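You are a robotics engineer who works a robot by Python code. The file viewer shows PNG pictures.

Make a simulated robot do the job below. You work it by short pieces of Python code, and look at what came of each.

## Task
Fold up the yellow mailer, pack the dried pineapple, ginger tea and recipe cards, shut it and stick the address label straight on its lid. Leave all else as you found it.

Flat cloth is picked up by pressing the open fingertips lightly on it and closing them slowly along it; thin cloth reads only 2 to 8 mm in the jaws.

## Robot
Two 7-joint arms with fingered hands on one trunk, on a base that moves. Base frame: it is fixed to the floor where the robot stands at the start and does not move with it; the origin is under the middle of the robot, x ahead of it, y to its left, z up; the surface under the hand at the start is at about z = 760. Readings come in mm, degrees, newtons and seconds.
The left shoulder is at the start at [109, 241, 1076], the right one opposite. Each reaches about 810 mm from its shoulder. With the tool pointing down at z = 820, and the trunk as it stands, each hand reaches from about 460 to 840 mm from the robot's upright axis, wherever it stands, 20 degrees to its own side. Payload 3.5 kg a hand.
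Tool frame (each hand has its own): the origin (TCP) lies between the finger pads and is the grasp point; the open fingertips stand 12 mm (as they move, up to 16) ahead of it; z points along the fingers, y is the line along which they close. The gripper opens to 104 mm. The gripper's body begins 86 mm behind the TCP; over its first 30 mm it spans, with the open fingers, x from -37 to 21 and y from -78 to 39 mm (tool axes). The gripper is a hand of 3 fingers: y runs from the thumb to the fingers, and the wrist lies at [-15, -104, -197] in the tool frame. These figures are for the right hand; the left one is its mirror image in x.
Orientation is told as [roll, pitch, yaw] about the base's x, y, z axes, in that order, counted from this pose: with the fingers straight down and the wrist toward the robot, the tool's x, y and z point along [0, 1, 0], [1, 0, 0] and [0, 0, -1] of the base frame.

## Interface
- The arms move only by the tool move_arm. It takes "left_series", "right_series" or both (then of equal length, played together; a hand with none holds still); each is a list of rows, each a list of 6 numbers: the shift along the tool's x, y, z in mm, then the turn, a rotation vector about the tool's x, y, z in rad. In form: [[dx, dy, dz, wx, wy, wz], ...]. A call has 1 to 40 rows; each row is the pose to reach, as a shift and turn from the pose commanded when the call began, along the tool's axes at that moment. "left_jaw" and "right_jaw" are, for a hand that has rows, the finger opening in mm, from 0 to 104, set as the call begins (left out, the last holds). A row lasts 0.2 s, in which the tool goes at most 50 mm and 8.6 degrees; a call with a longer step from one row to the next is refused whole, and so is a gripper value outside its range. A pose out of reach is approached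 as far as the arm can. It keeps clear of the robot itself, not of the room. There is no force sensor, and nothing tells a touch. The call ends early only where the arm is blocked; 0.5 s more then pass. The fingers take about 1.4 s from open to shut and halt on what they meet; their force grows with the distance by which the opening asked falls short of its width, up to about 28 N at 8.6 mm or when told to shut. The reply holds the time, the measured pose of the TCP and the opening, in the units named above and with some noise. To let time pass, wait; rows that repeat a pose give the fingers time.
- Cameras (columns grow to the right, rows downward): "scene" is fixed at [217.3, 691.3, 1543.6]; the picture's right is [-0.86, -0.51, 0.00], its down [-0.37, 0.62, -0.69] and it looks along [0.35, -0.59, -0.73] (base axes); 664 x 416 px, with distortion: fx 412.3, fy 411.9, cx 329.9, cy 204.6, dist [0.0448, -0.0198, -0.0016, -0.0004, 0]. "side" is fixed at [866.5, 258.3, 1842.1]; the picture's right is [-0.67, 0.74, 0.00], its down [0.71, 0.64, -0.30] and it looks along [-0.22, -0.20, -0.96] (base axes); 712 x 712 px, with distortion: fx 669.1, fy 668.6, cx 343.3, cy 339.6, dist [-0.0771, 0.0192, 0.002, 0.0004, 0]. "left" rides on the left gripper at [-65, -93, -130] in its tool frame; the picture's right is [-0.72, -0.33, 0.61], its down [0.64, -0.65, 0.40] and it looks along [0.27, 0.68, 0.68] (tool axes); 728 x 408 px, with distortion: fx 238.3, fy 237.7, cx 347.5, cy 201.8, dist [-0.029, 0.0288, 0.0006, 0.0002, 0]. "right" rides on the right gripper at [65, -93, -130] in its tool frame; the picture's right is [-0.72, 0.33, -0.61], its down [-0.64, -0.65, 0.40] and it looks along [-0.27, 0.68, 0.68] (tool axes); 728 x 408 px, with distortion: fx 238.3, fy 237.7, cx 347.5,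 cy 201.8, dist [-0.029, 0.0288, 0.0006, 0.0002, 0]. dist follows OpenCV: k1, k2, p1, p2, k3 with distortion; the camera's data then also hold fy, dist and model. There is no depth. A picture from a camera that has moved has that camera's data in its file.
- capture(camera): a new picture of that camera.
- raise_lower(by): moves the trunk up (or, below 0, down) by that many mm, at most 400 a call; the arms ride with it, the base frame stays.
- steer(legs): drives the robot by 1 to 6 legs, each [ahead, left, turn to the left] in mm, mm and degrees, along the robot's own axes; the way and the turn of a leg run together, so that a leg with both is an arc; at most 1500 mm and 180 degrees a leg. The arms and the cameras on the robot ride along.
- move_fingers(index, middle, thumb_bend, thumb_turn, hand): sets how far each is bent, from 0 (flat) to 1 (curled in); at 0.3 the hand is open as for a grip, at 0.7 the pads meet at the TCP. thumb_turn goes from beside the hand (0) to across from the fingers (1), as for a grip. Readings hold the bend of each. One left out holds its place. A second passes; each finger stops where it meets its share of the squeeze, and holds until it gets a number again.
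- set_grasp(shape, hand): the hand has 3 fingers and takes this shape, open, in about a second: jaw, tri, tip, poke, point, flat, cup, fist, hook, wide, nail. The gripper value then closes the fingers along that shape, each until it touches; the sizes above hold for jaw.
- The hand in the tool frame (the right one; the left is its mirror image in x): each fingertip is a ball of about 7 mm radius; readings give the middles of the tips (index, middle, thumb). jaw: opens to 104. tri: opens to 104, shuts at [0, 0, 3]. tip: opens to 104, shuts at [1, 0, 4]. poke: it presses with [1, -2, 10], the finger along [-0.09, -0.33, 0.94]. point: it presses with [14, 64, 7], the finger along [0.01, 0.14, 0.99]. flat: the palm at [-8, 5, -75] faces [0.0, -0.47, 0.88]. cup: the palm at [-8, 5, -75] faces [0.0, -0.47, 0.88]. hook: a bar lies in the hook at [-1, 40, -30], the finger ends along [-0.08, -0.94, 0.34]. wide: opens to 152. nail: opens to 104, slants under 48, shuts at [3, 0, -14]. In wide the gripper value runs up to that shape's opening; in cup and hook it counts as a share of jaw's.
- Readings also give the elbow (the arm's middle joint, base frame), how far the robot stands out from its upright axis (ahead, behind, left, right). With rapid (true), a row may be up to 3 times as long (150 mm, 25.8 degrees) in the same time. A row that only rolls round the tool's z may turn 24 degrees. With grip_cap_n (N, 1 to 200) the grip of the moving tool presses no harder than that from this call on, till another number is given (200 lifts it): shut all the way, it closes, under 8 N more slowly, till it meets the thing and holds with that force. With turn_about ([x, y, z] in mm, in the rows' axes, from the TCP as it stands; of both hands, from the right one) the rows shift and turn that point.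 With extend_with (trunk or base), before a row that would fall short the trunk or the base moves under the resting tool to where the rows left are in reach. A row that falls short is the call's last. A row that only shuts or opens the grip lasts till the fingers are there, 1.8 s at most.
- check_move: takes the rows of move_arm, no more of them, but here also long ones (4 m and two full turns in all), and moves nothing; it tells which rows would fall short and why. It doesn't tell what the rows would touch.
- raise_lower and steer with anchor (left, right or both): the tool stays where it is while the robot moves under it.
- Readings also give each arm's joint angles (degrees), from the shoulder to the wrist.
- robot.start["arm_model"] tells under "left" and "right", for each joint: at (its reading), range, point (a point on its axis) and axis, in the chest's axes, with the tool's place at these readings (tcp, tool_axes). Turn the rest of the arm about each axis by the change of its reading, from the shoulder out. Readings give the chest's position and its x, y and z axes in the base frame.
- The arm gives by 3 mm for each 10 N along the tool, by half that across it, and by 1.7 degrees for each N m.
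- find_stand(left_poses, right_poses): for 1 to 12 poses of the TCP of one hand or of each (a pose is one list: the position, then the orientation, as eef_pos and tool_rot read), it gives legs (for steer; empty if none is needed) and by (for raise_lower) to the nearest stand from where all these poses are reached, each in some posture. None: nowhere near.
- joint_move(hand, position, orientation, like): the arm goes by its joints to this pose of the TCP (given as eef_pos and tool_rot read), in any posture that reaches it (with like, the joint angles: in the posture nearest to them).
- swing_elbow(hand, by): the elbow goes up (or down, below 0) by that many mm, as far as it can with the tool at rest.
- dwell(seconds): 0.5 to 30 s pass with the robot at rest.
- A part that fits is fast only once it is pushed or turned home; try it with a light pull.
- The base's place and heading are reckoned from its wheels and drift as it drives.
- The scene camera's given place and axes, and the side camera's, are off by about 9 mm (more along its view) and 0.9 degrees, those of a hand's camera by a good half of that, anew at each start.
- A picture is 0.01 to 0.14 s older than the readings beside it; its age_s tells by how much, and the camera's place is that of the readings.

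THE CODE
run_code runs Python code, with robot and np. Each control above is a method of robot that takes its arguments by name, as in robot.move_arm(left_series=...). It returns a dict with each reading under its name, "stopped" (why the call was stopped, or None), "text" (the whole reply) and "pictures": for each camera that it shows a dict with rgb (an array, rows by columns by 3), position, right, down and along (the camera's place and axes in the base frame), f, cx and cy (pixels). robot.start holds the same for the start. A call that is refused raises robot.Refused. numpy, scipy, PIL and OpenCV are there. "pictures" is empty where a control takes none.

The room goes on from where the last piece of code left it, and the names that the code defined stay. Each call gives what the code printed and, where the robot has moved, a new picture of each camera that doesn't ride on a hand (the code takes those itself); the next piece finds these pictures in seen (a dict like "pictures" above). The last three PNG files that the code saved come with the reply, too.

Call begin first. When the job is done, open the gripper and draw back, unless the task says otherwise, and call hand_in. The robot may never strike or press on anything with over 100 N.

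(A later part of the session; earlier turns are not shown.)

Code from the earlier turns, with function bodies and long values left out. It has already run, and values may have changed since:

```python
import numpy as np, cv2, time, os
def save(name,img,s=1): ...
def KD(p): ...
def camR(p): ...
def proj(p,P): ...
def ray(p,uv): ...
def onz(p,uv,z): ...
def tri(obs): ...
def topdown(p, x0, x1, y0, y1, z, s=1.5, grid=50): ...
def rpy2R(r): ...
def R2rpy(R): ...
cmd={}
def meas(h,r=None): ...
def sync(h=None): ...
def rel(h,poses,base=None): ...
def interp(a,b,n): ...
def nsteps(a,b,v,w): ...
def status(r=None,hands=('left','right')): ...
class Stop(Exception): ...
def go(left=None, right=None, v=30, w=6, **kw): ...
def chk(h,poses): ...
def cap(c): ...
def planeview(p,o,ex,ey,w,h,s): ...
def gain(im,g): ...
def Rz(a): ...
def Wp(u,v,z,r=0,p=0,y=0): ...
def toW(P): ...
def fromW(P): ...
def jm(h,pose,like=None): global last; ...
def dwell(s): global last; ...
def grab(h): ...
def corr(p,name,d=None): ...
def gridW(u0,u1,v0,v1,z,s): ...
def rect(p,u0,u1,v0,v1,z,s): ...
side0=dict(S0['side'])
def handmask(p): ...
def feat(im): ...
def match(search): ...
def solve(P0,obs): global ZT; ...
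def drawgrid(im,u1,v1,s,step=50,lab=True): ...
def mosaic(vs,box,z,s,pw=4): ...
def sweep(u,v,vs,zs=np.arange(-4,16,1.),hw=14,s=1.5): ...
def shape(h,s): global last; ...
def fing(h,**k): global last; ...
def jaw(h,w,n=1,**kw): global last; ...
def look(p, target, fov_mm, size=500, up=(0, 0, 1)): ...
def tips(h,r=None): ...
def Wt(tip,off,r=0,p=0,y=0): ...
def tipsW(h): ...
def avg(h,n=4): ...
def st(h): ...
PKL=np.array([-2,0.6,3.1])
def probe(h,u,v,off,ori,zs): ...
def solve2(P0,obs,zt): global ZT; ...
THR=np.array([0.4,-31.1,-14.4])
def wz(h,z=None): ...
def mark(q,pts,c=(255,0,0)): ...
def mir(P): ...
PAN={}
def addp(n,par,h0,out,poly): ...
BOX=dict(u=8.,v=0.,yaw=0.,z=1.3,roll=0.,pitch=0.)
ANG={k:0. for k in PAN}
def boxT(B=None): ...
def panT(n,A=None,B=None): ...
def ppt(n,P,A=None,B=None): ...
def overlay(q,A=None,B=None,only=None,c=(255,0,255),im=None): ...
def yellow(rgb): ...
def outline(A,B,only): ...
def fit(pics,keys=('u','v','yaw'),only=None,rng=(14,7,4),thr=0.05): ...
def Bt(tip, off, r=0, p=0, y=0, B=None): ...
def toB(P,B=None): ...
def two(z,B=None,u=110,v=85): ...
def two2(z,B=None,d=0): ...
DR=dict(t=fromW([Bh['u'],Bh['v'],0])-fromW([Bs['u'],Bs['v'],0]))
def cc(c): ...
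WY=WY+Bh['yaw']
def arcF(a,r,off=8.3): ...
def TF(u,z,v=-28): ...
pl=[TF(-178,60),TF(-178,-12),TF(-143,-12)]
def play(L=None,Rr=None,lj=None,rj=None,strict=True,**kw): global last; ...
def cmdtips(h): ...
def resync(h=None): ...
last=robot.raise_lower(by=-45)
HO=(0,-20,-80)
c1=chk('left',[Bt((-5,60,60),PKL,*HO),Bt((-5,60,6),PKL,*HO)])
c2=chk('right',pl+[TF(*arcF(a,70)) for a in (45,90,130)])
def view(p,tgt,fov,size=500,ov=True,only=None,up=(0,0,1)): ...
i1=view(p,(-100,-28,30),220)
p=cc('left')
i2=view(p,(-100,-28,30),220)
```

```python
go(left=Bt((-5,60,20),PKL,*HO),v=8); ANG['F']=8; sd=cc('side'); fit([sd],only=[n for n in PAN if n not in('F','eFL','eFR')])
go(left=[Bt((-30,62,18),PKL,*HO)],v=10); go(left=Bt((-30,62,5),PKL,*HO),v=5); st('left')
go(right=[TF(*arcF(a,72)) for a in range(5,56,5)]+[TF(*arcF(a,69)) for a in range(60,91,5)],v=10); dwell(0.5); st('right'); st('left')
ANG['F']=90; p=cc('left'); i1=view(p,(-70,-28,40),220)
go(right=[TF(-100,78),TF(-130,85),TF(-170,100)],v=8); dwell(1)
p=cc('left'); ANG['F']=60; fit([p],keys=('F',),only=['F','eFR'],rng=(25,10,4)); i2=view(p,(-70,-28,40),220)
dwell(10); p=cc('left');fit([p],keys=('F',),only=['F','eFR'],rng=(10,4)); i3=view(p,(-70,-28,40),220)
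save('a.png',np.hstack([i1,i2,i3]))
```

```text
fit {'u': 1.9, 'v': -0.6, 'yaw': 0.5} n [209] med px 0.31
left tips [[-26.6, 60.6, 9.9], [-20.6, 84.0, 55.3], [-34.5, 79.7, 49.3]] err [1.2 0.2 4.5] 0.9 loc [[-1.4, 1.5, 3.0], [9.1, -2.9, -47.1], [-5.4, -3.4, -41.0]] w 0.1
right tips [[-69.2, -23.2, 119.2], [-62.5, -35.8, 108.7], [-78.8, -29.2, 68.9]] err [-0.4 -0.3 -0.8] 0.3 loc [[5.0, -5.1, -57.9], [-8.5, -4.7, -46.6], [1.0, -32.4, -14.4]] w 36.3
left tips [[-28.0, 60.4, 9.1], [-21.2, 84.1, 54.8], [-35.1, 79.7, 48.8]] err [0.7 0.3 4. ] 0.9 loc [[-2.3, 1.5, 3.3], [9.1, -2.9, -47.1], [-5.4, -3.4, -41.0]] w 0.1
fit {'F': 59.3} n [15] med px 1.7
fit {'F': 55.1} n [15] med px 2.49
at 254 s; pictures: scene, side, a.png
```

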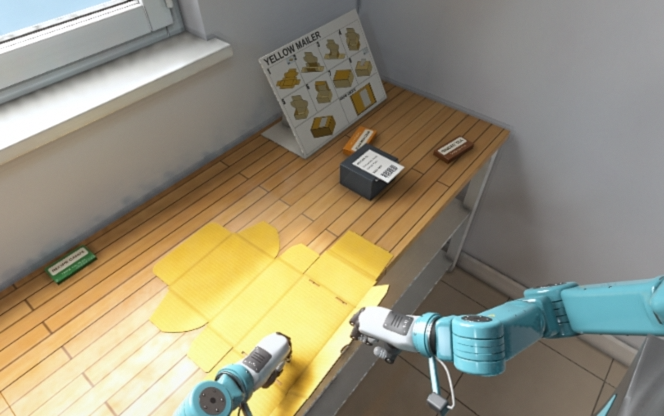

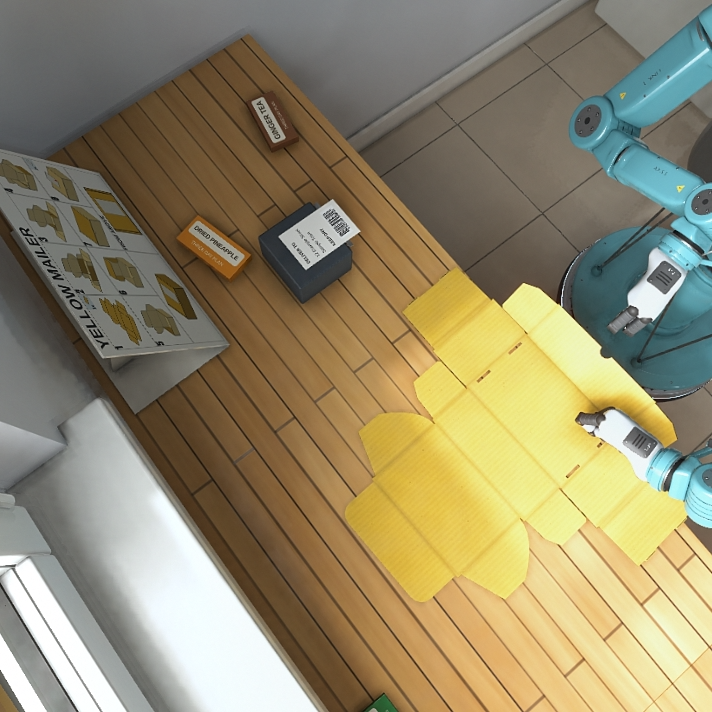

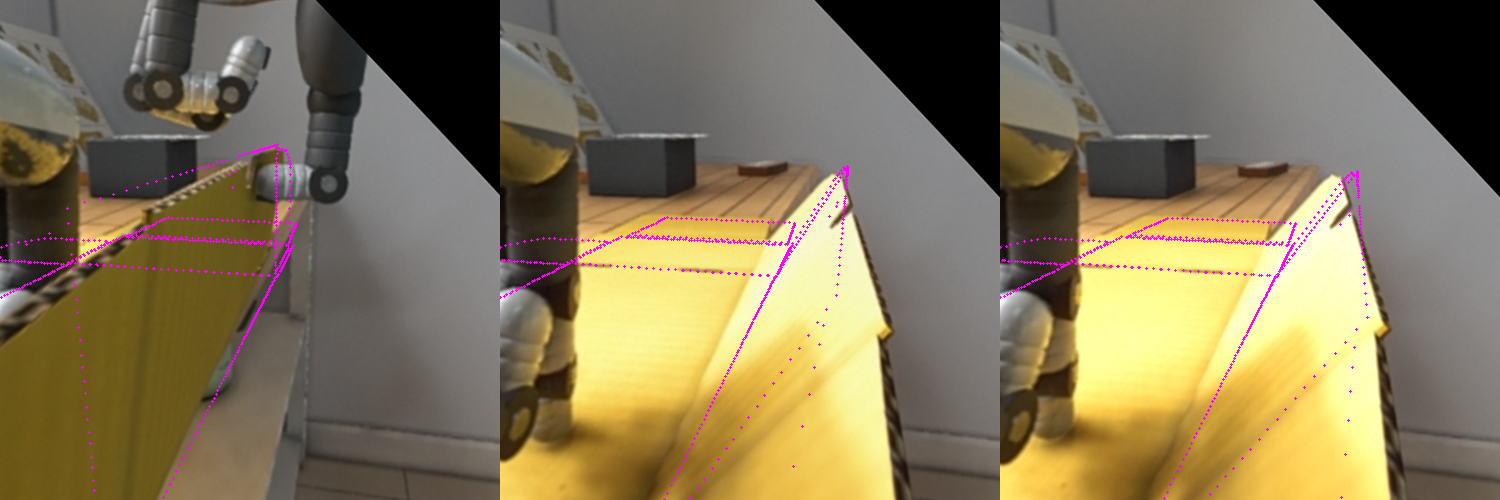

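```python
go(left=[Bt((-30,62,40),PKL,*HO),Bt((-10,170,170),PKL,0,-30,-75)],right=[TF(-170,140),Wp(-60,-100,160,0,0,0)],v=25)
sd=cc('side'); ANG['F']=52; BOX.update(u=8,yaw=3.5); fit([sd],only=[n for n in PAN if n not in('F','eFL','eFR')]); fit([sd],keys=('F',),only=['F','eFL','eFR'])
go(left=Wp(20,110,230,0,-55,-65),v=25); status()
ims=[]
def toolview(p,h,x=0,s=1.6):
    P,R=meas(h); im=planeview(p,P+R@np.array([x,130,-260.]),-R[:,1],R[:,2],300,290,s).copy()
    for y in range(-150,130,50):
        for z in range(-250,30,50):
            cv2.drawMarker(im,(int((130-y)*s),int((z+260)*s)),(0,0,255),cv2.MARKER_CROSS,9 if (y or z) else 20,1)
    return im
for s,f in [('jaw',None),('poke',None),('point',None),('flat',None),('flat',dict(thumb_bend=1.0)),('flat',dict(thumb_turn=1.0,thumb_bend=1.0,middle=1.0))]:
    shape('right',s); dwell(1.5)
    if f: fing('right',**f); dwell(1.5)
    print(s,f,last['right_bend'],last['right_fingertips'])
    p=cc('left'); im=toolview(p,'right',5); cv2.putText(im,s,(5,20),0,0.6,(255,0,0),2); ims.append(im)
save('a.png',np.vstack([np.hstack(ims[:3]),np.hstack(ims[3:])]))
P,R=meas('right'); print(R.T@(p['position']-P))
```

```text
fit {'u': 8.7, 'v': -1.2, 'yaw': 3.5} n [224] med px 0.32
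fit {'F': 45.1} n [51] med px 0.3
left [510.4, 492.8, 990.4] [-0.2, -55.6, -75.9] w 0.1 err [-0.9  1.3  0.4] 0.6 q [45.9, 11.6, 1.2, 83.8, 91.3, -69.5, -59.8]
right [392.8, 299.3, 919.9] [0.0, -0.1, -10.8] w 35.4 err [-0.2 -1.1 -0.1] 0.1 q [55.6, 13.0, -37.2, 113.4, 15.9, -110.9, 42.4]
t 258.0 stopped None
jaw None [0.3, 0.3, 0.34, 0.97] [[6.3, 59.0, 3.1], [-10.8, 59.3, 3.3], [-0.4, -59.6, 2.1]]
poke None [0.71, 0.92, 1.0, 1.0] [[2.9, -0.7, 2.6], [-8.2, -2.4, -46.5], [6.6, -3.2, -40.7]]
point None [0.29, 1.0, 0.99, 0.87] [[14.2, 61.9, 0.1], [-10.7, -7.3, -56.7], [18.0, 31.1, -26.6]]
flat None [0.0, 0.0, 0.7, 0.0] [[11.4, 96.0, -25.4], [-11.4, 106.4, -19.3], [39.9, 57.4, -47.2]]
flat {'thumb_bend': 1.0} [0.0, 0.0, 0.98, 0.0] [[11.4, 96.0, -25.4], [-11.4, 106.4, -19.3], [41.2, 43.6, -53.2]]
flat {'thumb_turn': 1.0, 'thumb_bend': 1.0, 'middle': 1.0} [0.0, 0.86, 1.0, 0.83] [[11.4, 96.0, -25.4], [-9.6, -20.7, -26.4], [21.5, 35.6, -35.5]]
[320.73544844 -43.45957175 -68.42611145]
at 279 s; pictures: scene, side, a.png
```

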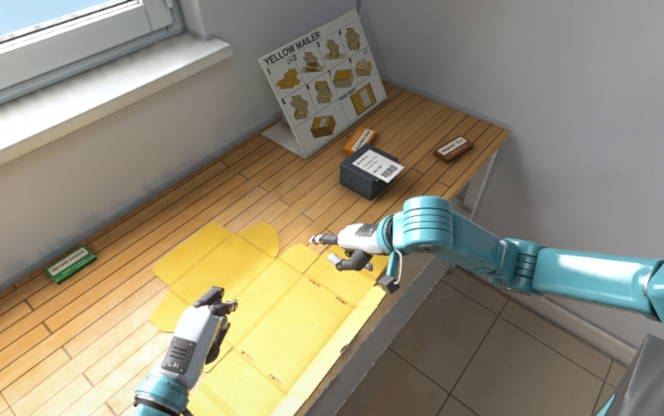

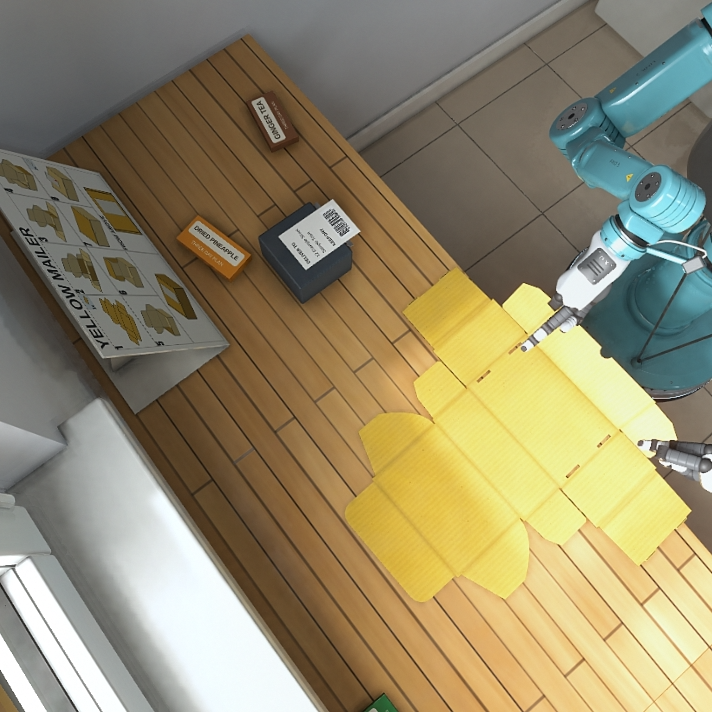

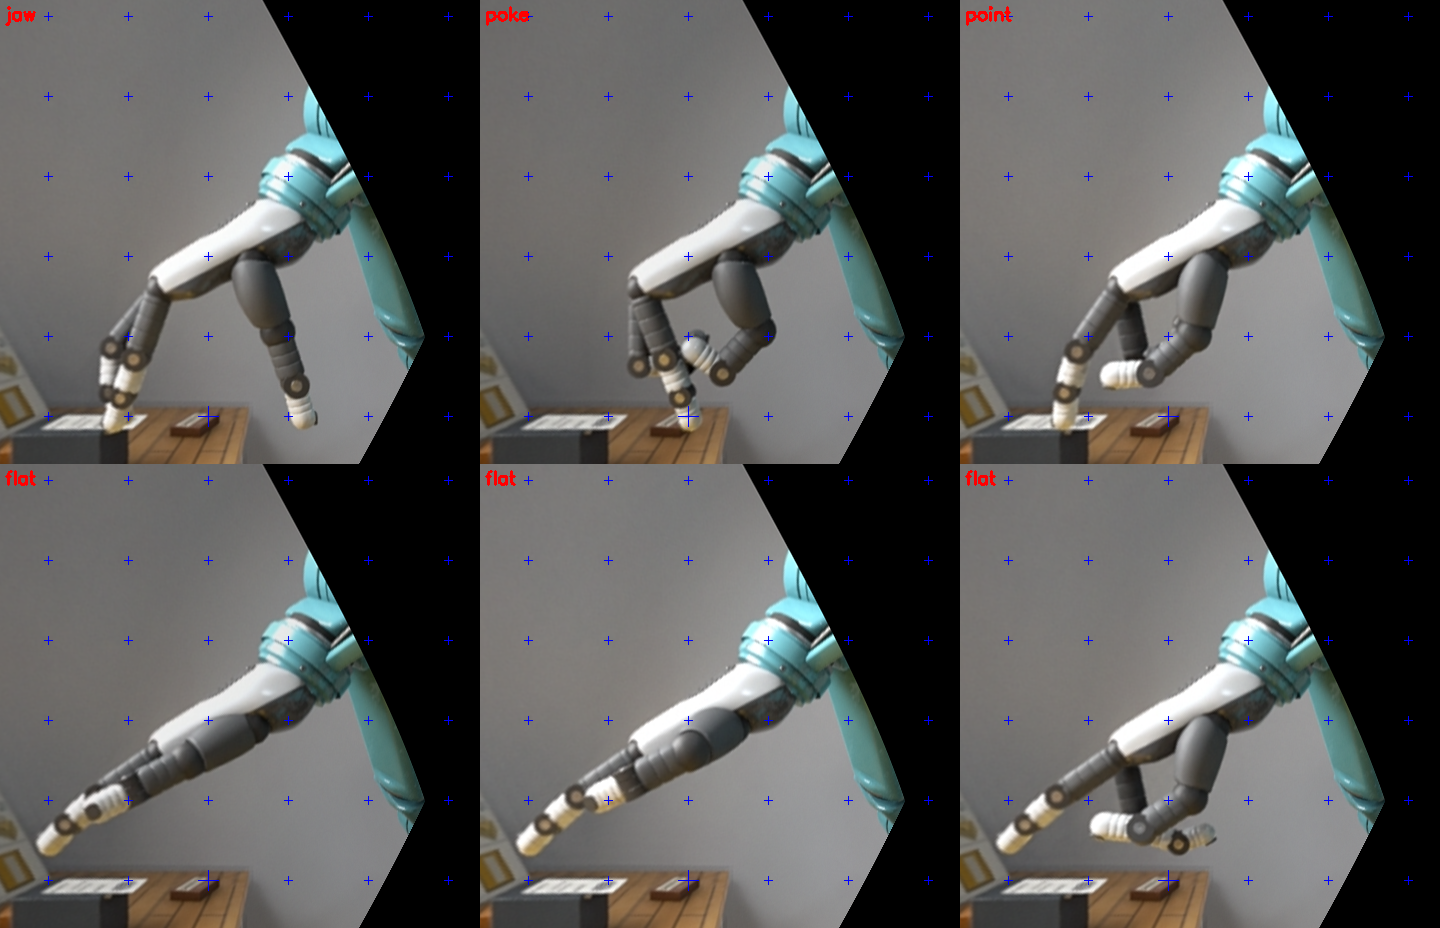

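```python
MCPi=(8,32,-81); MCPm=(-11,32,-82); CMC=(8,-26,-94)
IDX={'open':[(7,47,-36),(6,55,-11),(6,58,3)],'shut':[(7,18,-35),(6,9,-10),(6,6,4)],'poke':[(4,15,-35),(3,6,-11),(2,0.6,3)],'point':[(12,57,-40),(13,63,-15),(14,62,0)],
     'flat':[(10,70,-52),(11,89,-34),(11,96,-25)],'curl':[(6,18,-34),(5,-3,-41),(5,-6,-57)],'nail':[(4,59,-43),(2,45,-22),(0.5,30,-14)]}
MID={'open':[(-11,63,-42),(-11,64,-15),(-11,59,4)],'shut':[(-11,38,-31),(-11,20,-9),(-11,7,4)],'curl':[(-10,32,-31),(-9,2,-31),(-9,-3,-47)],'curl1':[(-10,24,-32),(-10,-3,-40),(-10,-7,-57)],'flat':[(-11,73,-53),(-11,96,-33),(-11,106,-20)]}
THB={'open':[(4,-47,-54),(2,-56,-19),(0,-59,2)],'shut':[(4,-27,-50),(2,-18,-16),(0,-8,3)],'curl':[(6,-47,-53),(6,-22,-26),(6,-3,-41)],'point':[(12,-16,-51),(15,11,-26),(18,31,-27)],
     'flat':[(32,3,-80),(38,38,-60),(40,57,-47)],'nail':[(3,-50,-56),(1,-52,-21),(0.4,-31,-14.4)]}
SH={'jaw':('open','open','open'),'shut':('shut','shut','shut'),'poke':('poke','curl','curl'),'point':('point','curl1','point'),'flat':('flat','flat','flat'),'thumb':('curl','curl','nail'),'nail':('nail','curl','nail')}
def seg(a,b,r0,r1,nm,n=None):
    a=np.array(a,float);b=np.array(b,float); n=n or max(2,int(np.linalg.norm(b-a)/6)+1)
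    return [(a+(b-a)*t,r0+(r1-r0)*t,nm) for t in np.linspace(0,1,n)]
def handS(h,shp):
    i,m,t=SH[shp] if isinstance(shp,str) else shp
    I=IDX[i] if isinstance(i,str) else i; M=MID[m] if isinstance(m,str) else m; T=THB[t] if isinstance(t,str) else t
    S=seg(MCPi,I[0],8.5,8.5,'i1')+seg(I[0],I[1],8,7.5,'i2')+seg(I[1],I[2],7.3,7,'itip')
    S+=seg(MCPm,M[0],8.5,8.5,'m1')+seg(M[0],M[1],8,7.5,'m2')+seg(M[1],M[2],7.3,7,'mtip')
    S+=seg(CMC,T[0],16,11,'t1')+seg(T[0],T[1],9.5,9,'t2')+seg(T[1],T[2],8.3,7.3,'ttip')
    for x in (-15,-2,11): S+=seg((x,22,-87),(x*0.5-6,-45,-116),12,22,'palm')
    S+=seg((-15,-57,-134),(-15,-80,-165),32,34,'flange')+seg((-15,-104,-197),(-15,-104,-197),55,55,'wrist',1)
    S+=seg((15,-72,-148),(65,-97,-136),7,7,'stalk')+seg((65,-96,-134),(65,-96,-134),19,19,'cam',1)
    P=np.array([s[0] for s in S]); 
    if h=='left': P[:,0]*=-1
    return P,np.array([s[1] for s in S]),np.array([s[2] for s in S])
def ptpoly(Q,poly):
    # Q: n x 3 in the panel's flat frame
    x=Q[:,:2]; P=poly[:,:2]; d=np.full(len(x),1e9); ins=np.zeros(len(x),bool)
    for i in range(len(P)):
        a,b=P[i],P[(i+1)%len(P)]; t=np.clip((x-a)@(b-a)/((b-a)@(b-a)),0,1); d=np.minimum(d,np.linalg.norm(x-a-t[:,None]*(b-a),axis=1))
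        c=((a[1]>x[:,1])!=(b[1]>x[:,1]))&(x[:,0]<(b[0]-a[0])*(x[:,1]-a[1])/(b[1]-a[1]+1e-12)+a[0]); ins^=c
    return np.hypot(np.where(ins,0,d),Q[:,2])-1.3
OBS={}  # name: (centre base frame, half sizes, yaw)
def world(h,shp,pose):
    P,r,nm=handS(h,shp); return pose[0]+P@pose[1].T,r,nm
def clear(h,shp,pose,A=None,B=None,other=None,lim=8,skip=()):
    X,r,nm=world(h,shp,pose); out={}
    def add(k,d):
        d=np.where(np.isin(nm,skip),1e9,d)
        for n in set(nm[d<lim]): out[k+':'+str(n)]=round(float(d[nm==n].min()),1)
    for n in PAN:
        T=panT(n,A,B); add(n,ptpoly((X-T[:3,3])@T[:3,:3],PAN[n]['poly'])-r)
    Wc=toW(X); add('bench',np.hypot(np.maximum(0,(-45-0.012*Wc[:,1])-Wc[:,0]),np.maximum(0,Wc[:,2]))-r)
    for n,(c,hs,yw) in OBS.items(): add(n,np.linalg.norm(np.maximum(abs((X-c)@Rz(yw))-hs,0),axis=1)-r)
    if other:
        Y,r2,_=world('left' if h=='right' else 'right',*other); add('hand',(np.linalg.norm(X[:,None]-Y[None],axis=2)-r2[None]).min(1)-r)
    return out
# label dispenser
s0=corr(side0,'side'); s0['position']=s0['position']+DR['t']
for z in (760,846): print(z,np.round(toW(onz(s0,[(259,235),(310,202),(352,255),(304,290),(304,305),(333,198),(359,229),(305,270),(279,238)],z))).tolist())
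def TF2(a,r,pit,v=-25): u,z=arcF(a,r); return Bt((u,v,z),THR,0,pit,5)
hold=Bt((22,0,6),PKL,0,-25,-80)
for a,pit in ((60,-20),(90,-25),(110,-35),(125,-40),(140,-40)):
    A=dict(ANG,F=a); print(a,clear('right','thumb',TF2(a,69,pit),A,other=('poke',hold),lim=12),clear('left','poke',hold,A,lim=12))
print(chk('left',[hold])[:150])
```

```text
760 [[201.0, -539.0, 0.0], [89.0, -537.0, 0.0], [92.0, -408.0, 0.0], [199.0, -406.0, 0.0], [215.0, -384.0, 0.0], [51.0, -519.0, 0.0], [52.0, -441.0, 0.0], [175.0, -435.0, 0.0], [176.0, -513.0, 0.0]]
846 [[217.0, -499.0, 86.0], [115.0, -498.0, 86.0], [118.0, -379.0, 86.0], [215.0, -377.0, 86.0], [230.0, -357.0, 86.0], [80.0, -481.0, 86.0], [80.0, -409.0, 86.0], [194.0, -404.0, 86.0], [194.0, -475.0, 86.0]]
60 {'F:ttip': -0.4} {'base:t2': 11.2, 'base:itip': -3.5, 'base:ttip': 11.9, 'base:i2': 11.0, 'bench:itip': -0.9}
90 {'F:ttip': -0.4} {'base:t2': 11.2, 'base:itip': -3.5, 'base:ttip': 11.9, 'base:i2': 11.0, 'F:cam': 5.8, 'eFL:cam': -7.2, 'eFL:stalk': 6.1, 'bench:itip': -0.9}
110 {'F:ttip': -0.4} {'base:t2': 11.2, 'base:itip': -3.5, 'base:ttip': 11.9, 'base:i2': 11.0, 'eFL:cam': 5.9, 'bench:itip': -0.9}
125 {'F:t2': 9.8, 'F:ttip': -0.3} {'base:t2': 11.2, 'base:itip': -3.5, 'base:ttip': 11.9, 'base:i2': 11.0, 'bench:itip': -0.9}
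140 {'F:t2': 4.6, 'F:ttip': -0.3, 'hand:i1': 10.2, 'hand:i2': 10.7} {'base:t2': 11.2, 'base:itip': -3.5, 'base:ttip': 11.9, 'base:i2': 11.0, 'F:t2': 11.9, 'F:t1': 1.0, 'bench:itip': -0.9}
every row is in reach
left fingertips at the last pose, as now bent (base frame): [[501.0, 381.0, 767.0], [511.0, 406.0, 810.0], [496.0, 403.0, 805.0]
at 279 s; pictures: scene, side
```

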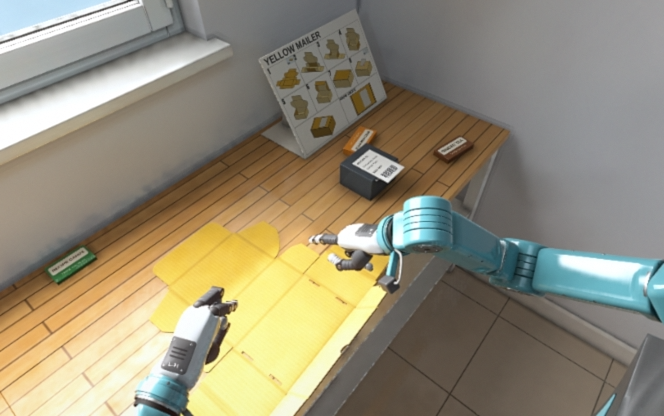

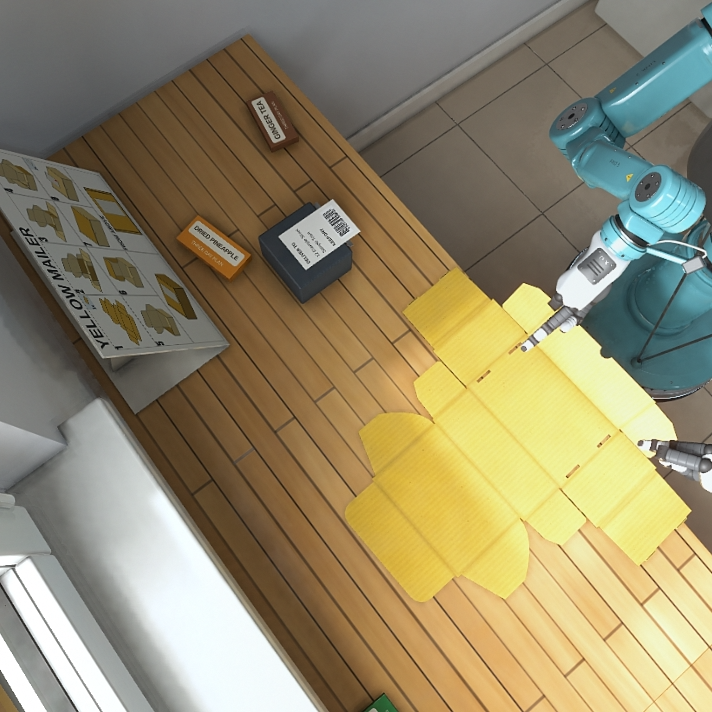

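```python
OBS['disp']=(fromW((152,-438,44)),np.array([74,63,45.]),WY)
def thumbshape(h):
    shape(h,'nail'); jaw(h,46); dwell(2); fing(h,index=1.0); dwell(1); print(last[h+'_fingertips'])
thumbshape('right'); shape('left','poke'); dwell(1)
HO=(0,-10,-78); HP=(12,-8)
hold=Bt((*HP,5.5),PKL,*HO)
for a,pit in ((60,-20),(90,-25),(110,-35),(125,-40)):
    A=dict(ANG,F=a); print(a,clear('right','thumb',TF2(a,69,pit),A,other=('poke',hold),lim=10),clear('left','poke',hold,A,lim=10))
print(chk('left',[hold])[:60])
go(right=Bt((-175,-25,130),THR,0,-20,5),v=25)
go(left=[Bt((*HP,110),PKL,*HO),Bt((*HP,18),PKL,*HO)],v=25); go(left=hold,v=5); st('left')
def pitF(a): return float(np.interp(a,[60,90,110,125],[-20,-25,-35,-40]))
def pushF(a1,a0=35):
    go(right=[Bt((-175,-25,60),THR,0,-20,5) if a0<50 else TF2(a0-10,100,pitF(a0)),TF2(a0,95,pitF(a0)),TF2(a0,71,pitF(a0))],v=15)
    go(right=[TF2(a,70,pitF(a)) for a in np.linspace(a0,a1,int((a1-a0)/5)+1)],v=10); dwell(0.5); st('right'); st('left')
    ANG['F']=a1; p=cc('left'); sd=cc('side'); fit([sd],only=[n for n in PAN if n not in('F','eFL','eFR')]); fit([sd],keys=('F',),only=['F','eFL','eFR'],rng=(8,4)); i1=view(p,(-50,-28,40),220)
    aa=np.linspace(a1,a1-55,9); go(right=[TF2(a,70+max(0,(a1-a-30))*0.8,pitF(a)) for a in aa]+[Bt((-175,-25,110),THR,0,-20,5)],v=10); dwell(1)
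    ANG['F']=a1-42; sd=cc('side'); fit([sd],only=[n for n in PAN if n not in('F','eFL','eFR')]); fit([sd],keys=('F',),only=['F','eFL','eFR'],rng=(20,10,4))
    p=cc('left'); i2=view(p,(-50,-28,40),220); i3=view(sd,(-30,0,30),400,up=Rz(WY)@[1,0,0])
    save('a.png',np.hstack([i1,i2,i3]))
pushF(110)
```

```text
[[5.6, -6.4, -57.8], [-9.0, -4.1, -46.9], [1.3, -31.2, -13.3]]
60 {'F:ttip': -0.4} {'base:itip': -4.0, 'bench:itip': -1.4}
90 {'F:ttip': -0.4} {'base:itip': -4.0, 'bench:itip': -1.4}
110 {'F:ttip': -0.4} {'base:itip': -4.0, 'bench:itip': -1.4}
125 {'F:t2': 9.8, 'F:ttip': -0.3, 'hand:m1': 4.5, 'hand:i1': 0.5, 'hand:m2': 3.9, 'hand:i2': 1.0} {'base:itip': -4.0, 'F:t1': 7.5, 'bench:itip': -1.4}
every row is in reach
left fingertips at the last pose, as n
left tips [[20.8, -11.2, 9.3], [28.6, 4.5, 58.5], [14.8, -0.0, 52.4]] err [ 0.3 -2.5  4.4] 1.0 loc [[-2.7, 0.5, 3.7], [9.1, -2.9, -47.1], [-5.4, -3.4, -41.0]] w 0.1
right tips [[-48.9, -25.3, 121.3], [-39.6, -39.0, 112.9], [-44.5, -29.6, 71.5]] err [ 0.  -0.6  0.8] 0.1 loc [[5.9, -5.2, -57.9], [-9.0, -4.1, -46.9], [1.0, -30.7, -14.9]] w 35.5
left tips [[23.9, -12.1, 9.9], [30.3, 5.2, 58.2], [16.5, 0.7, 52.1]] err [ 2.1 -1.7  4.1] 1.0 loc [[-1.9, 2.6, 3.1], [9.1, -2.9, -47.1], [-5.4, -3.4, -41.0]] w 0.1
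fit {'u': 10.9, 'v': -2.2, 'yaw': 4.0} n [218] med px 0.33
fit {'F': 108.8} n [40] med px 0.33
fit {'u': 10.8, 'v': -2.3, 'yaw': 4.0} n [220] med px 0.32
fit {'F': 71.8} n [51] med px 0.37
at 305 s; pictures: scene, side, a.png
```

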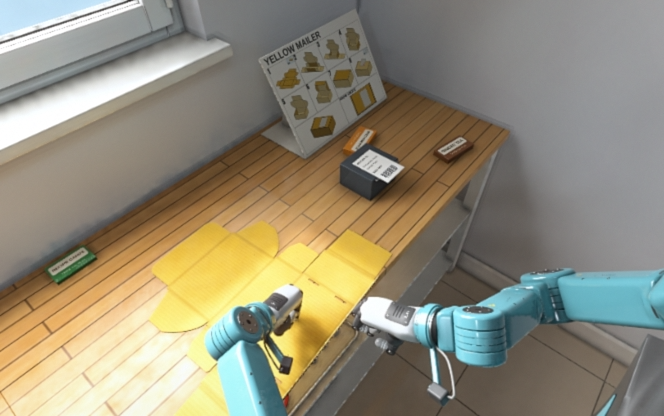

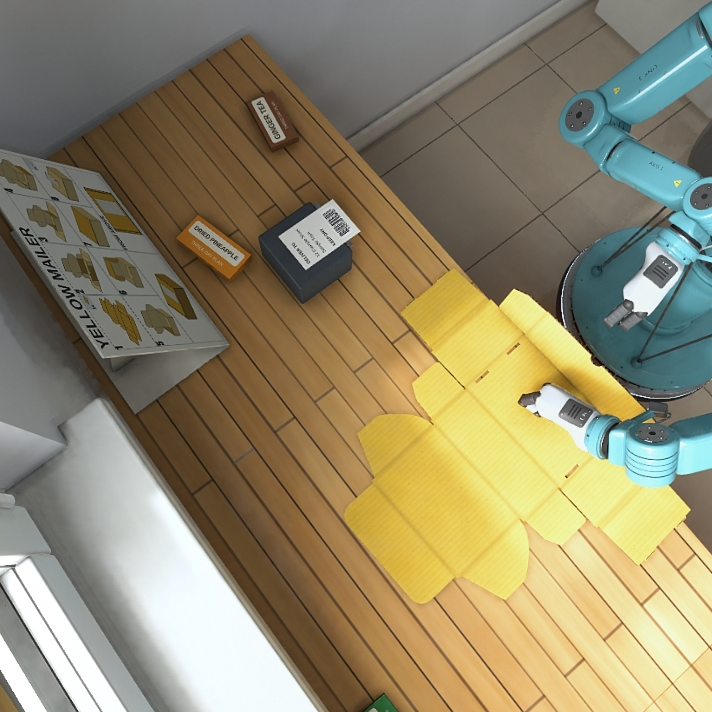

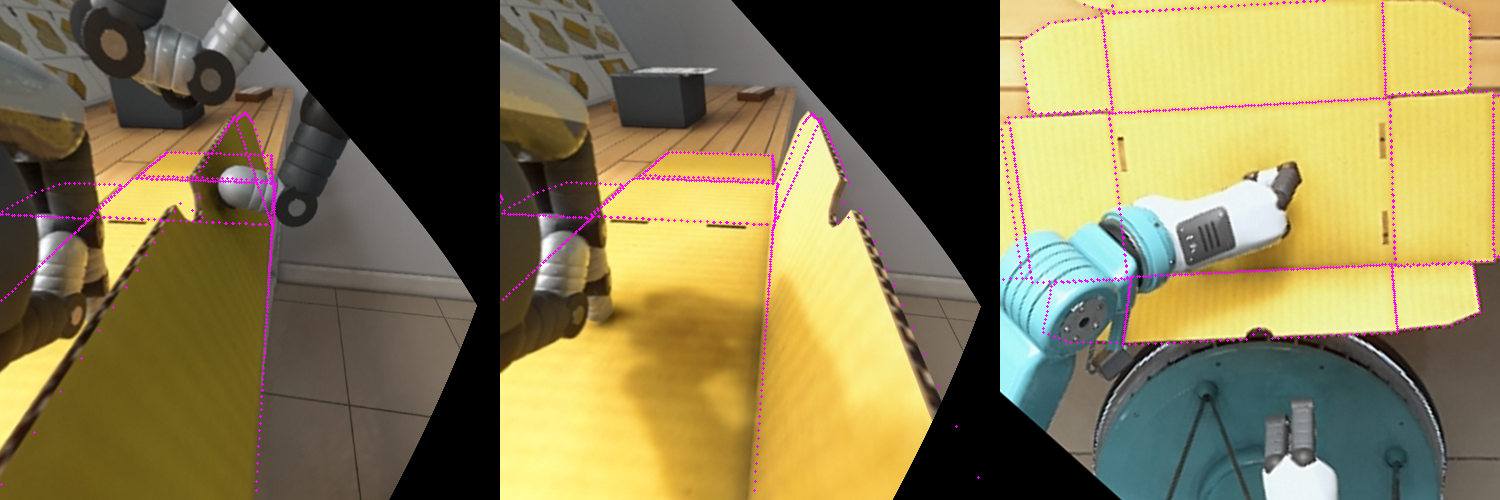

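```python
go(left=Bt((*HP,20),PKL,*HO),v=8); HP=(30,5); HO=(0,-12,-78); hold=Bt((*HP,5.5),PKL,*HO)
A=dict(ANG,F=128); print(clear('right','thumb',TF2(128,70,-40),A,other=('poke',hold),lim=12),clear('left','poke',hold,A,lim=10))
go(left=Bt((*HP,18),PKL,*HO),v=10); go(left=hold,v=5); st('left')
pushF(127.5,60)
```

```text
{'F:t2': 8.8, 'F:ttip': -0.3} {'base:itip': -4.0, 'bench:itip': -1.4}
left tips [[40.1, 3.9, 10.7], [47.8, 19.8, 59.0], [34.1, 15.0, 52.9]] err [ 0.8 -1.9  5.3] 0.7 loc [[-2.8, -0.7, 2.9], [9.1, -2.9, -47.1], [-5.4, -3.4, -41.0]] w 0.1
right tips [[-32.1, -25.3, 111.7], [-22.0, -38.8, 104.0], [-23.3, -29.1, 62.3]] err [-0.9 -0.1 -0.2] 0.3 loc [[5.9, -5.2, -57.9], [-9.0, -4.1, -46.9], [1.0, -30.7, -14.9]] w 35.1
left tips [[41.6, 3.4, 11.5], [48.0, 19.7, 59.1], [34.3, 14.9, 52.9]] err [ 1.  -2.   5.3] 0.8 loc [[-1.7, 0.3, 2.3], [9.1, -2.9, -47.1], [-5.4, -3.4, -41.0]] w 0.1
fit {'u': 13.3, 'v': -2.4, 'yaw': 4.6} n [218] med px 0.32
fit {'F': 124.8} n [42] med px 0.43
fit {'u': 14.3, 'v': -2.6, 'yaw': 4.9} n [218] med px 0.32
fit {'F': 86.2} n [54] med px 0.35
at 320 s; pictures: scene, side, a.png
```

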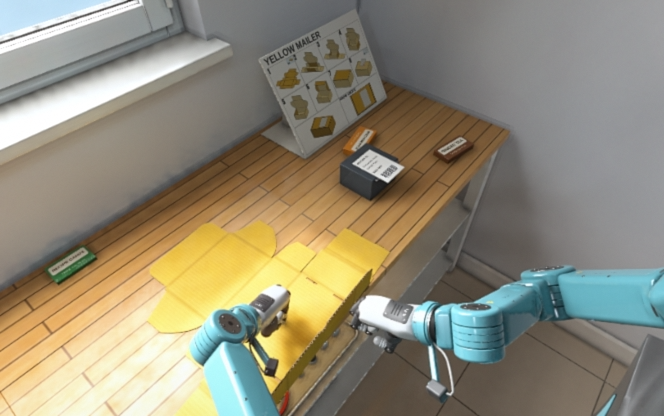

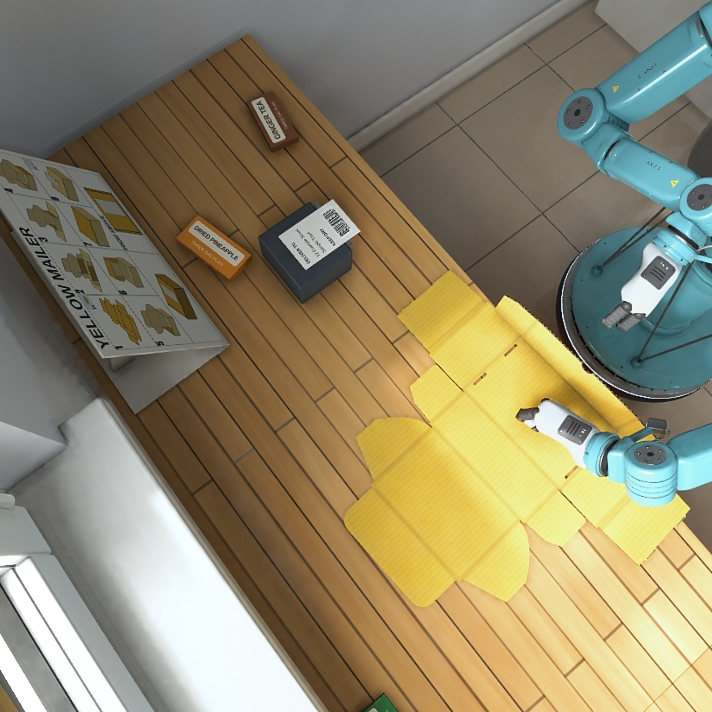

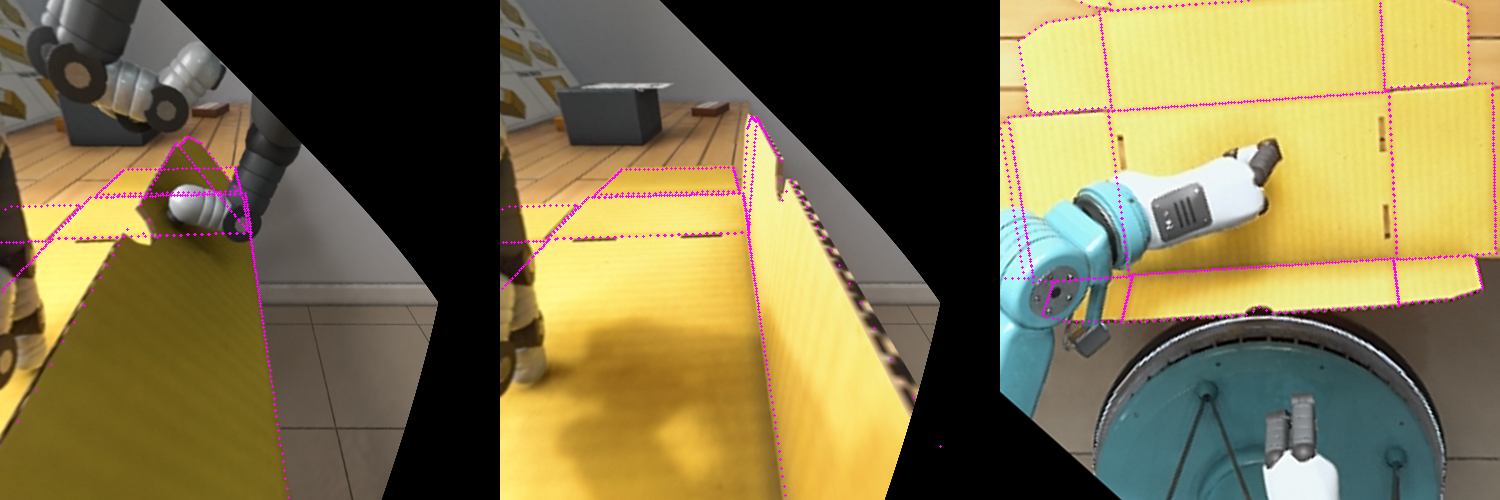

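```python
go(left=Bt((*HP,18),PKL,*HO),v=8); HP=(32,-12); hold=Bt((*HP,5.5),PKL,*HO)
A=dict(ANG,F=131); print(clear('right','thumb',TF2(131,70,-40),A,other=('poke',hold),lim=12))
go(left=Bt((*HP,18),PKL,*HO),v=10); go(left=hold,v=5)
pushF(130,76)
```

```text
{'F:t2': 7.8, 'F:ttip': -0.3, 'hand:m1': 6.9, 'hand:i1': 10.5, 'hand:m2': 7.4, 'hand:i2': 11.0}
right tips [[-25.5, -28.0, 110.3], [-15.1, -41.4, 102.6], [-16.8, -31.4, 60.6]] err [-0.7 -1.9 -0. ] 0.1 loc [[5.9, -5.2, -57.9], [-9.0, -4.1, -46.9], [1.2, -31.0, -14.7]] w 35.3
left tips [[45.2, -8.2, 10.0], [54.5, 3.6, 57.3], [40.3, -1.1, 51.3]] err [ 0.9 -1.5  3.5] 0.7 loc [[-3.4, -4.8, 0.9], [9.1, -2.9, -47.1], [-5.9, -3.8, -41.2]] w 0.1
fit {'u': 17.9, 'v': -1.9, 'yaw': 5.2} n [220] med px 0.32
fit {'F': 126.5} n [37] med px 0.29
fit {'u': 20.1, 'v': -2.4, 'yaw': 5.7} n [220] med px 0.34
fit {'F': 92.7} n [50] med px 0.27
at 333 s; pictures: scene, side, a.png
```

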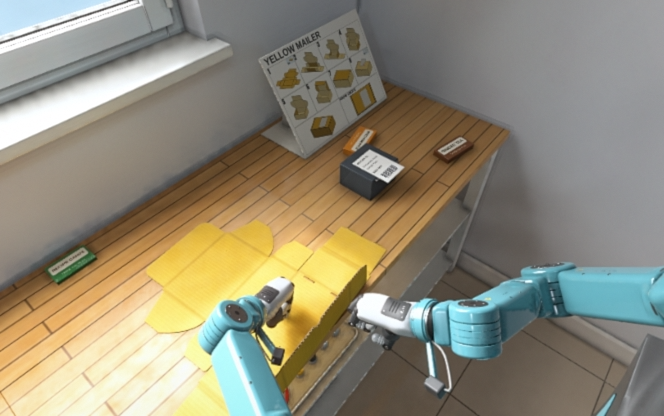

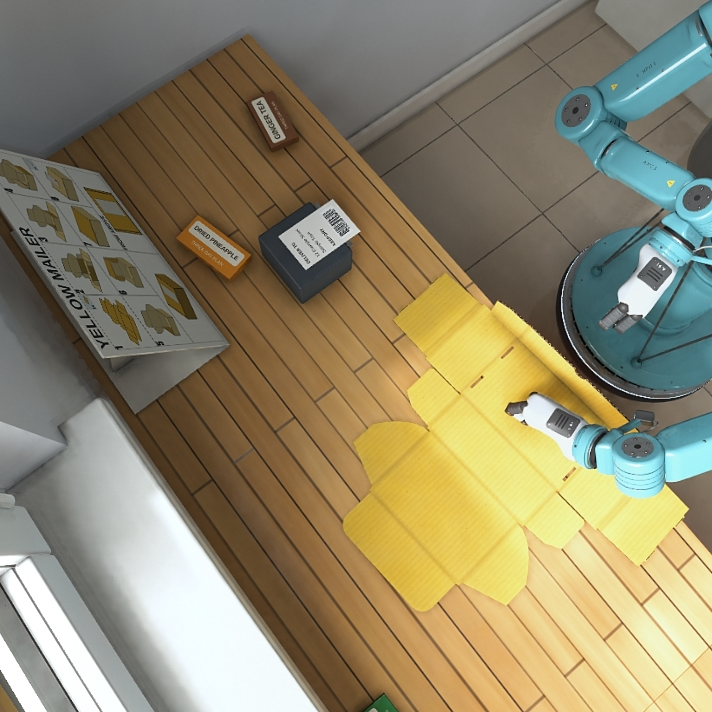

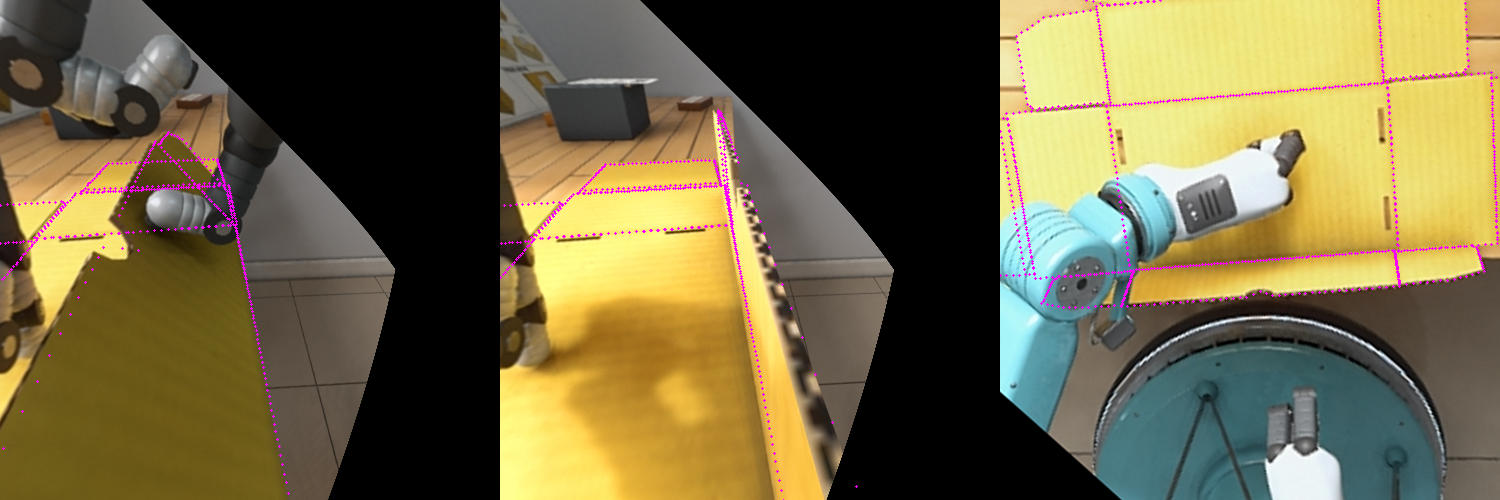

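```python
go(left=[Bt((*HP,40),PKL,*HO),Bt((20,120,170),PKL,0,-12,-60)],right=Bt((-100,-140,190),THR,0,0,15),v=25)
TIP={'poke':(2,0.6,3.1),'point':(14,62,0),'flat':(-11,106,-20),'shut':(6,6,4)}
def clearv(h,shp,pose,A,B=None,skip=('itip',),pans=None):
    X,r,nm=world(h,shp,pose); m=~np.isin(nm,skip); best=(1e9,None)
    for n in (pans or PAN):
        T=panT(n,A,B); d=ptpoly((X-T[:3,3])@T[:3,:3],PAN[n]['poly'])-r
        if n=='base': d=np.where(m,d+5,1e9)
        if d.min()<best[0]: best=(d.min(),n+':'+nm[d.argmin()])
    return best
rng=np.random.default_rng(0)
A=dict(ANG,B=128,lid=8)
for shp in ('poke','point','flat'):
    res=[]
    def ev(x):
        pose=Bt((x[0],x[1],9.5),TIP[shp],*x[2:]); c=clearv('right',shp,pose,A,skip=('itip','mtip','i2','m2')); return c
    lo=np.array([-30,20,-50,-60,40]); hi=np.array([25,80,30,10,100])
    for i in range(350):
        x=lo+(hi-lo)*rng.random(5); res.append((ev(x)[0],x))
    res.sort(key=lambda t:-t[0])
    for c,x in res[:2]:
        for j in range(200):
            y=np.clip(x+rng.normal(size=5)*3,lo,hi); cy=ev(y)[0]
            if min(cy,12)+0.08*y[0]+0.02*y[1]>min(c,12)+0.08*x[0]+0.02*x[1]: c,x=cy,y
        print(shp,np.round(x),ev(x))
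```

```text
Traceback (most recent call last):
  File "code37", line 2, in <module>
    go(left=[Bt((*HP,40),PKL,*HO),Bt((20,120,170),PKL,0,-12,-60)],right=Bt((-100,-140,190),THR,0,0,15),v=25)
    ~~^^^^^^^^^^^^^^^^^^^^^^^^^^^^^^^^^^^^^^^^^^^^^^^^^^^^^^^^^^^^^^^^^^^^^^^^^^^^^^^^^^^^^^^^^^^^^^^^^^^^^^
  File "code3", line 54, in go
    if right: n=max(n,nsteps(b,right[i],v,w))
                               ~~~~~^^^
IndexError: list index out of range
at 333 s; pictures: none, as the robot has not moved
```

```python
go(left=Bt((*HP,60),PKL,*HO),v=20)
go(left=Bt((20,120,170),PKL,0,-12,-60),right=Bt((-100,-140,190),THR,0,0,15),v=25)
TIP={'poke':(2,0.6,3.1),'point':(14,62,0),'flat':(-11,106,-20),'shut':(6,6,4)}
def clearv(h,shp,pose,A,B=None,skip=('itip',),pans=None):
    X,r,nm=world(h,shp,pose); m=~np.isin(nm,skip); best=(1e9,None)
    for n in (pans or PAN):
        T=panT(n,A,B); d=ptpoly((X-T[:3,3])@T[:3,:3],PAN[n]['poly'])-r
        if n=='base': d=np.where(m,d+5,1e9)
        if d.min()<best[0]: best=(round(d.min(),1),n+':'+nm[d.argmin()])
    return best
rng=np.random.default_rng(0)
A=dict(ANG,B=128,lid=8)
for shp in ('poke','point','flat'):
    res=[]
    def ev(x):
        pose=Bt((x[0],x[1],9.5),TIP[shp],*x[2:]); c=clearv('right',shp,pose,A,skip=('itip','mtip','i2','m2')); return c
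    lo=np.array([-30,20,-50,-60,40]); hi=np.array([25,80,30,10,100])
    for i in range(300):
        x=lo+(hi-lo)*rng.random(5); res.append((ev(x)[0],x))
    res.sort(key=lambda t:-t[0])
    for c,x in res[:2]:
        for j in range(200):
            y=np.clip(x+rng.normal(size=5)*3,lo,hi); cy=ev(y)[0]
            if min(cy,12)+0.08*y[0]+0.02*y[1]>min(c,12)+0.08*x[0]+0.02*x[1]: c,x=cy,y
        print(shp,np.round(x),ev(x))
```

```text
poke [ -8.  80. -50. -48.  61.] (np.float64(-7.4), 'F:i1')
poke [-13.  67. -19. -30.  42.] (np.float64(-8.1), 'F:t2')
point [ -2.  28.  11. -35.  70.] (np.float64(-5.6), 'eFR:stalk')
point [  4.  39.  -8. -36.  83.] (np.float64(-5.8), 'eFR:stalk')
flat [ 25.  80. -50. -60.  53.] (np.float64(5.0), 'base:m1')
flat [ 24.  73. -50. -60.  95.] (np.float64(5.0), 'base:m1')
at 336 s; pictures: scene, side
```

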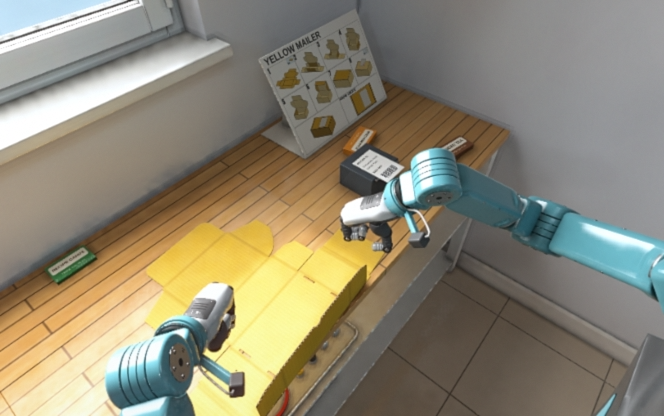

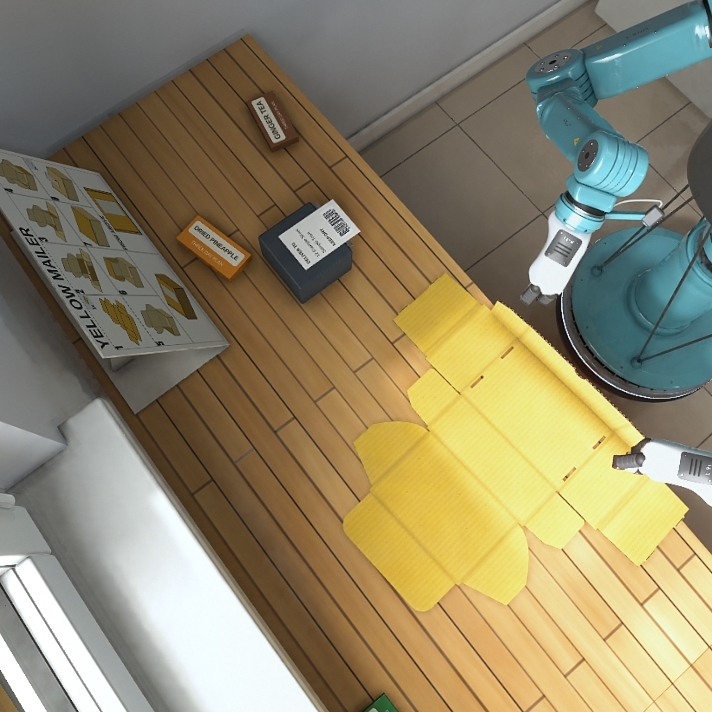

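```python
def clearv(h,shp,pose,A,B=None,skip=('itip',),pans=None):
    X,r,nm=world(h,shp,pose); m=~np.isin(nm,skip); d=np.where(m,X[:,2]-760-r+3,1e9); best=(round(d.min(),1),'bench:'+nm[d.argmin()])
    for n in (pans or PAN):
        if n=='base': continue
        T=panT(n,A,B); d=ptpoly((X-T[:3,3])@T[:3,:3],PAN[n]['poly'])-r
        if d.min()<best[0]: best=(round(d.min(),1),n+':'+nm[d.argmin()])
    return best
def search(f,lo,hi,score=None,n=300,m=250):
    lo=np.array(lo,float);hi=np.array(hi,float); score=score or (lambda c,x:c)
    res=sorted([(score(f(x)[0],x),tuple(x)) for x in lo+(hi-lo)*rng.random((n,len(lo)))],reverse=True); out=[]
    for c,x in res[:2]:
        x=np.array(x)
        for j in range(m):
            y=np.clip(x+rng.normal(size=len(lo))*(hi-lo)*0.04,lo,hi); cy=score(f(y)[0],y)
            if cy>c: c,x=cy,y
        out.append((np.round(x).tolist(),f(x)))
    return out
for Bang in (108,116):
    A=dict(ANG,B=Bang,lid=8)
    for shp in ('poke',):
        print(Bang,shp,search(lambda x:clearv('right',shp,Bt((x[0],x[1],9.5),TIP[shp],*x[2:]),A,skip=('itip',)),[-30,50,-40,-50,0],[25,90,30,10,90],lambda c,x:min(c,8)+0.1*x[0]))
A=dict(ANG,B=129,lid=8)
for pit in (-10,-20,-30):
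    for z in (55,45): print(pit,z,clear('right','shut',Bt((-71,70,z),(0,0,3),0,pit,0),A,lim=15))
print('flat',search(lambda x:clearv('right','flat',Bt((x[0],x[1],9.5),TIP['flat'],*x[2:]),A,skip=('itip','mtip')),[-30,0,-30,-30,50],[25,80,30,0,110],lambda c,x:min(c,6)+0.08*x[0]+0.03*x[1]))
```

```text
108 poke [([25.0, 65.0, -38.0, 7.0, 57.0], (np.float64(8.4), 'F:palm')), ([25.0, 60.0, -31.0, -3.0, 72.0], (np.float64(11.4), 'F:palm'))]
116 poke [([16.0, 75.0, -28.0, -7.0, 63.0], (np.float64(4.8), 'F:t1')), ([11.0, 50.0, -37.0, 5.0, 42.0], (np.float64(3.4), 'dL:palm'))]
-10 55 {'F:mtip': -3.8, 'F:m2': 5.5, 'F:i2': -5.4, 'F:t2': 14.0, 'F:itip': -5.2, 'F:ttip': 1.7, 'F:i1': 5.9, 'lid:m1': -8.3, 'lid:i1': -7.5, 'lid:palm': -14.1, 'lid:m2': 8.6, 'tuck:palm': -9.7, 'tuck:flange': -1.9, 'tuck:t1': 13.8, 'dL:palm': 4.8, 'dL:i1': 11.5}
-10 45 {'F:mtip': -3.3, 'F:m2': 6.0, 'F:i2': -4.9, 'F:t2': 13.5, 'F:itip': -4.7, 'F:ttip': 1.3, 'F:i1': -1.5, 'lid:m1': -9.1, 'lid:i1': -9.7, 'lid:palm': -9.0, 'tuck:palm': -0.3, 'tuck:flange': 5.0, 'dL:palm': 5.2, 'dL:i1': 11.2}
-20 55 {'F:mtip': -4.0, 'F:m2': 2.5, 'F:i2': -8.5, 'F:itip': -7.8, 'F:ttip': 1.3, 'F:i1': 5.4, 'lid:m1': -8.2, 'lid:i1': -7.7, 'lid:palm': -5.1, 'lid:m2': 10.1, 'tuck:m1': 4.8, 'tuck:i1': 5.8, 'tuck:palm': -3.4, 'dL:palm': 6.6, 'dL:i1': 11.3}
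-20 45 {'F:m1': 12.1, 'F:mtip': -3.5, 'F:m2': 3.0, 'F:i2': -9.0, 'F:itip': -7.4, 'F:ttip': 0.8, 'F:i1': -4.6, 'lid:m1': -0.9, 'lid:i1': -0.4, 'lid:palm': 2.3, 'tuck:m1': 13.3, 'tuck:i1': 14.3, 'tuck:palm': 6.6, 'dL:palm': 10.5, 'dL:i1': 13.2}
-30 55 {'F:mtip': -4.4, 'F:m2': -1.0, 'F:i2': -6.8, 'F:itip': -7.9, 'F:ttip': 0.7, 'F:i1': 7.0, 'lid:m1': 3.5, 'lid:i1': 3.7, 'lid:palm': 8.4, 'lid:m2': 13.1, 'tuck:m1': 4.0, 'tuck:i1': 4.6, 'tuck:palm': 8.1}
-30 45 {'F:m1': 7.1, 'F:mtip': -3.9, 'F:m2': -0.5, 'F:i2': -7.3, 'F:itip': -7.4, 'F:ttip': 0.2, 'F:i1': -0.9, 'lid:m1': 10.8, 'lid:i1': 11.1, 'tuck:m1': 13.4, 'tuck:i1': 14.1}
flat [([25.0, 17.0, 7.0, -24.0, 74.0], (np.float64(7.3), 'eFR:stalk')), ([25.0, 15.0, 11.0, -24.0, 73.0], (np.float64(7.0), 'eBR:flange'))]
at 336 s; pictures: none, as the robot has not moved
```

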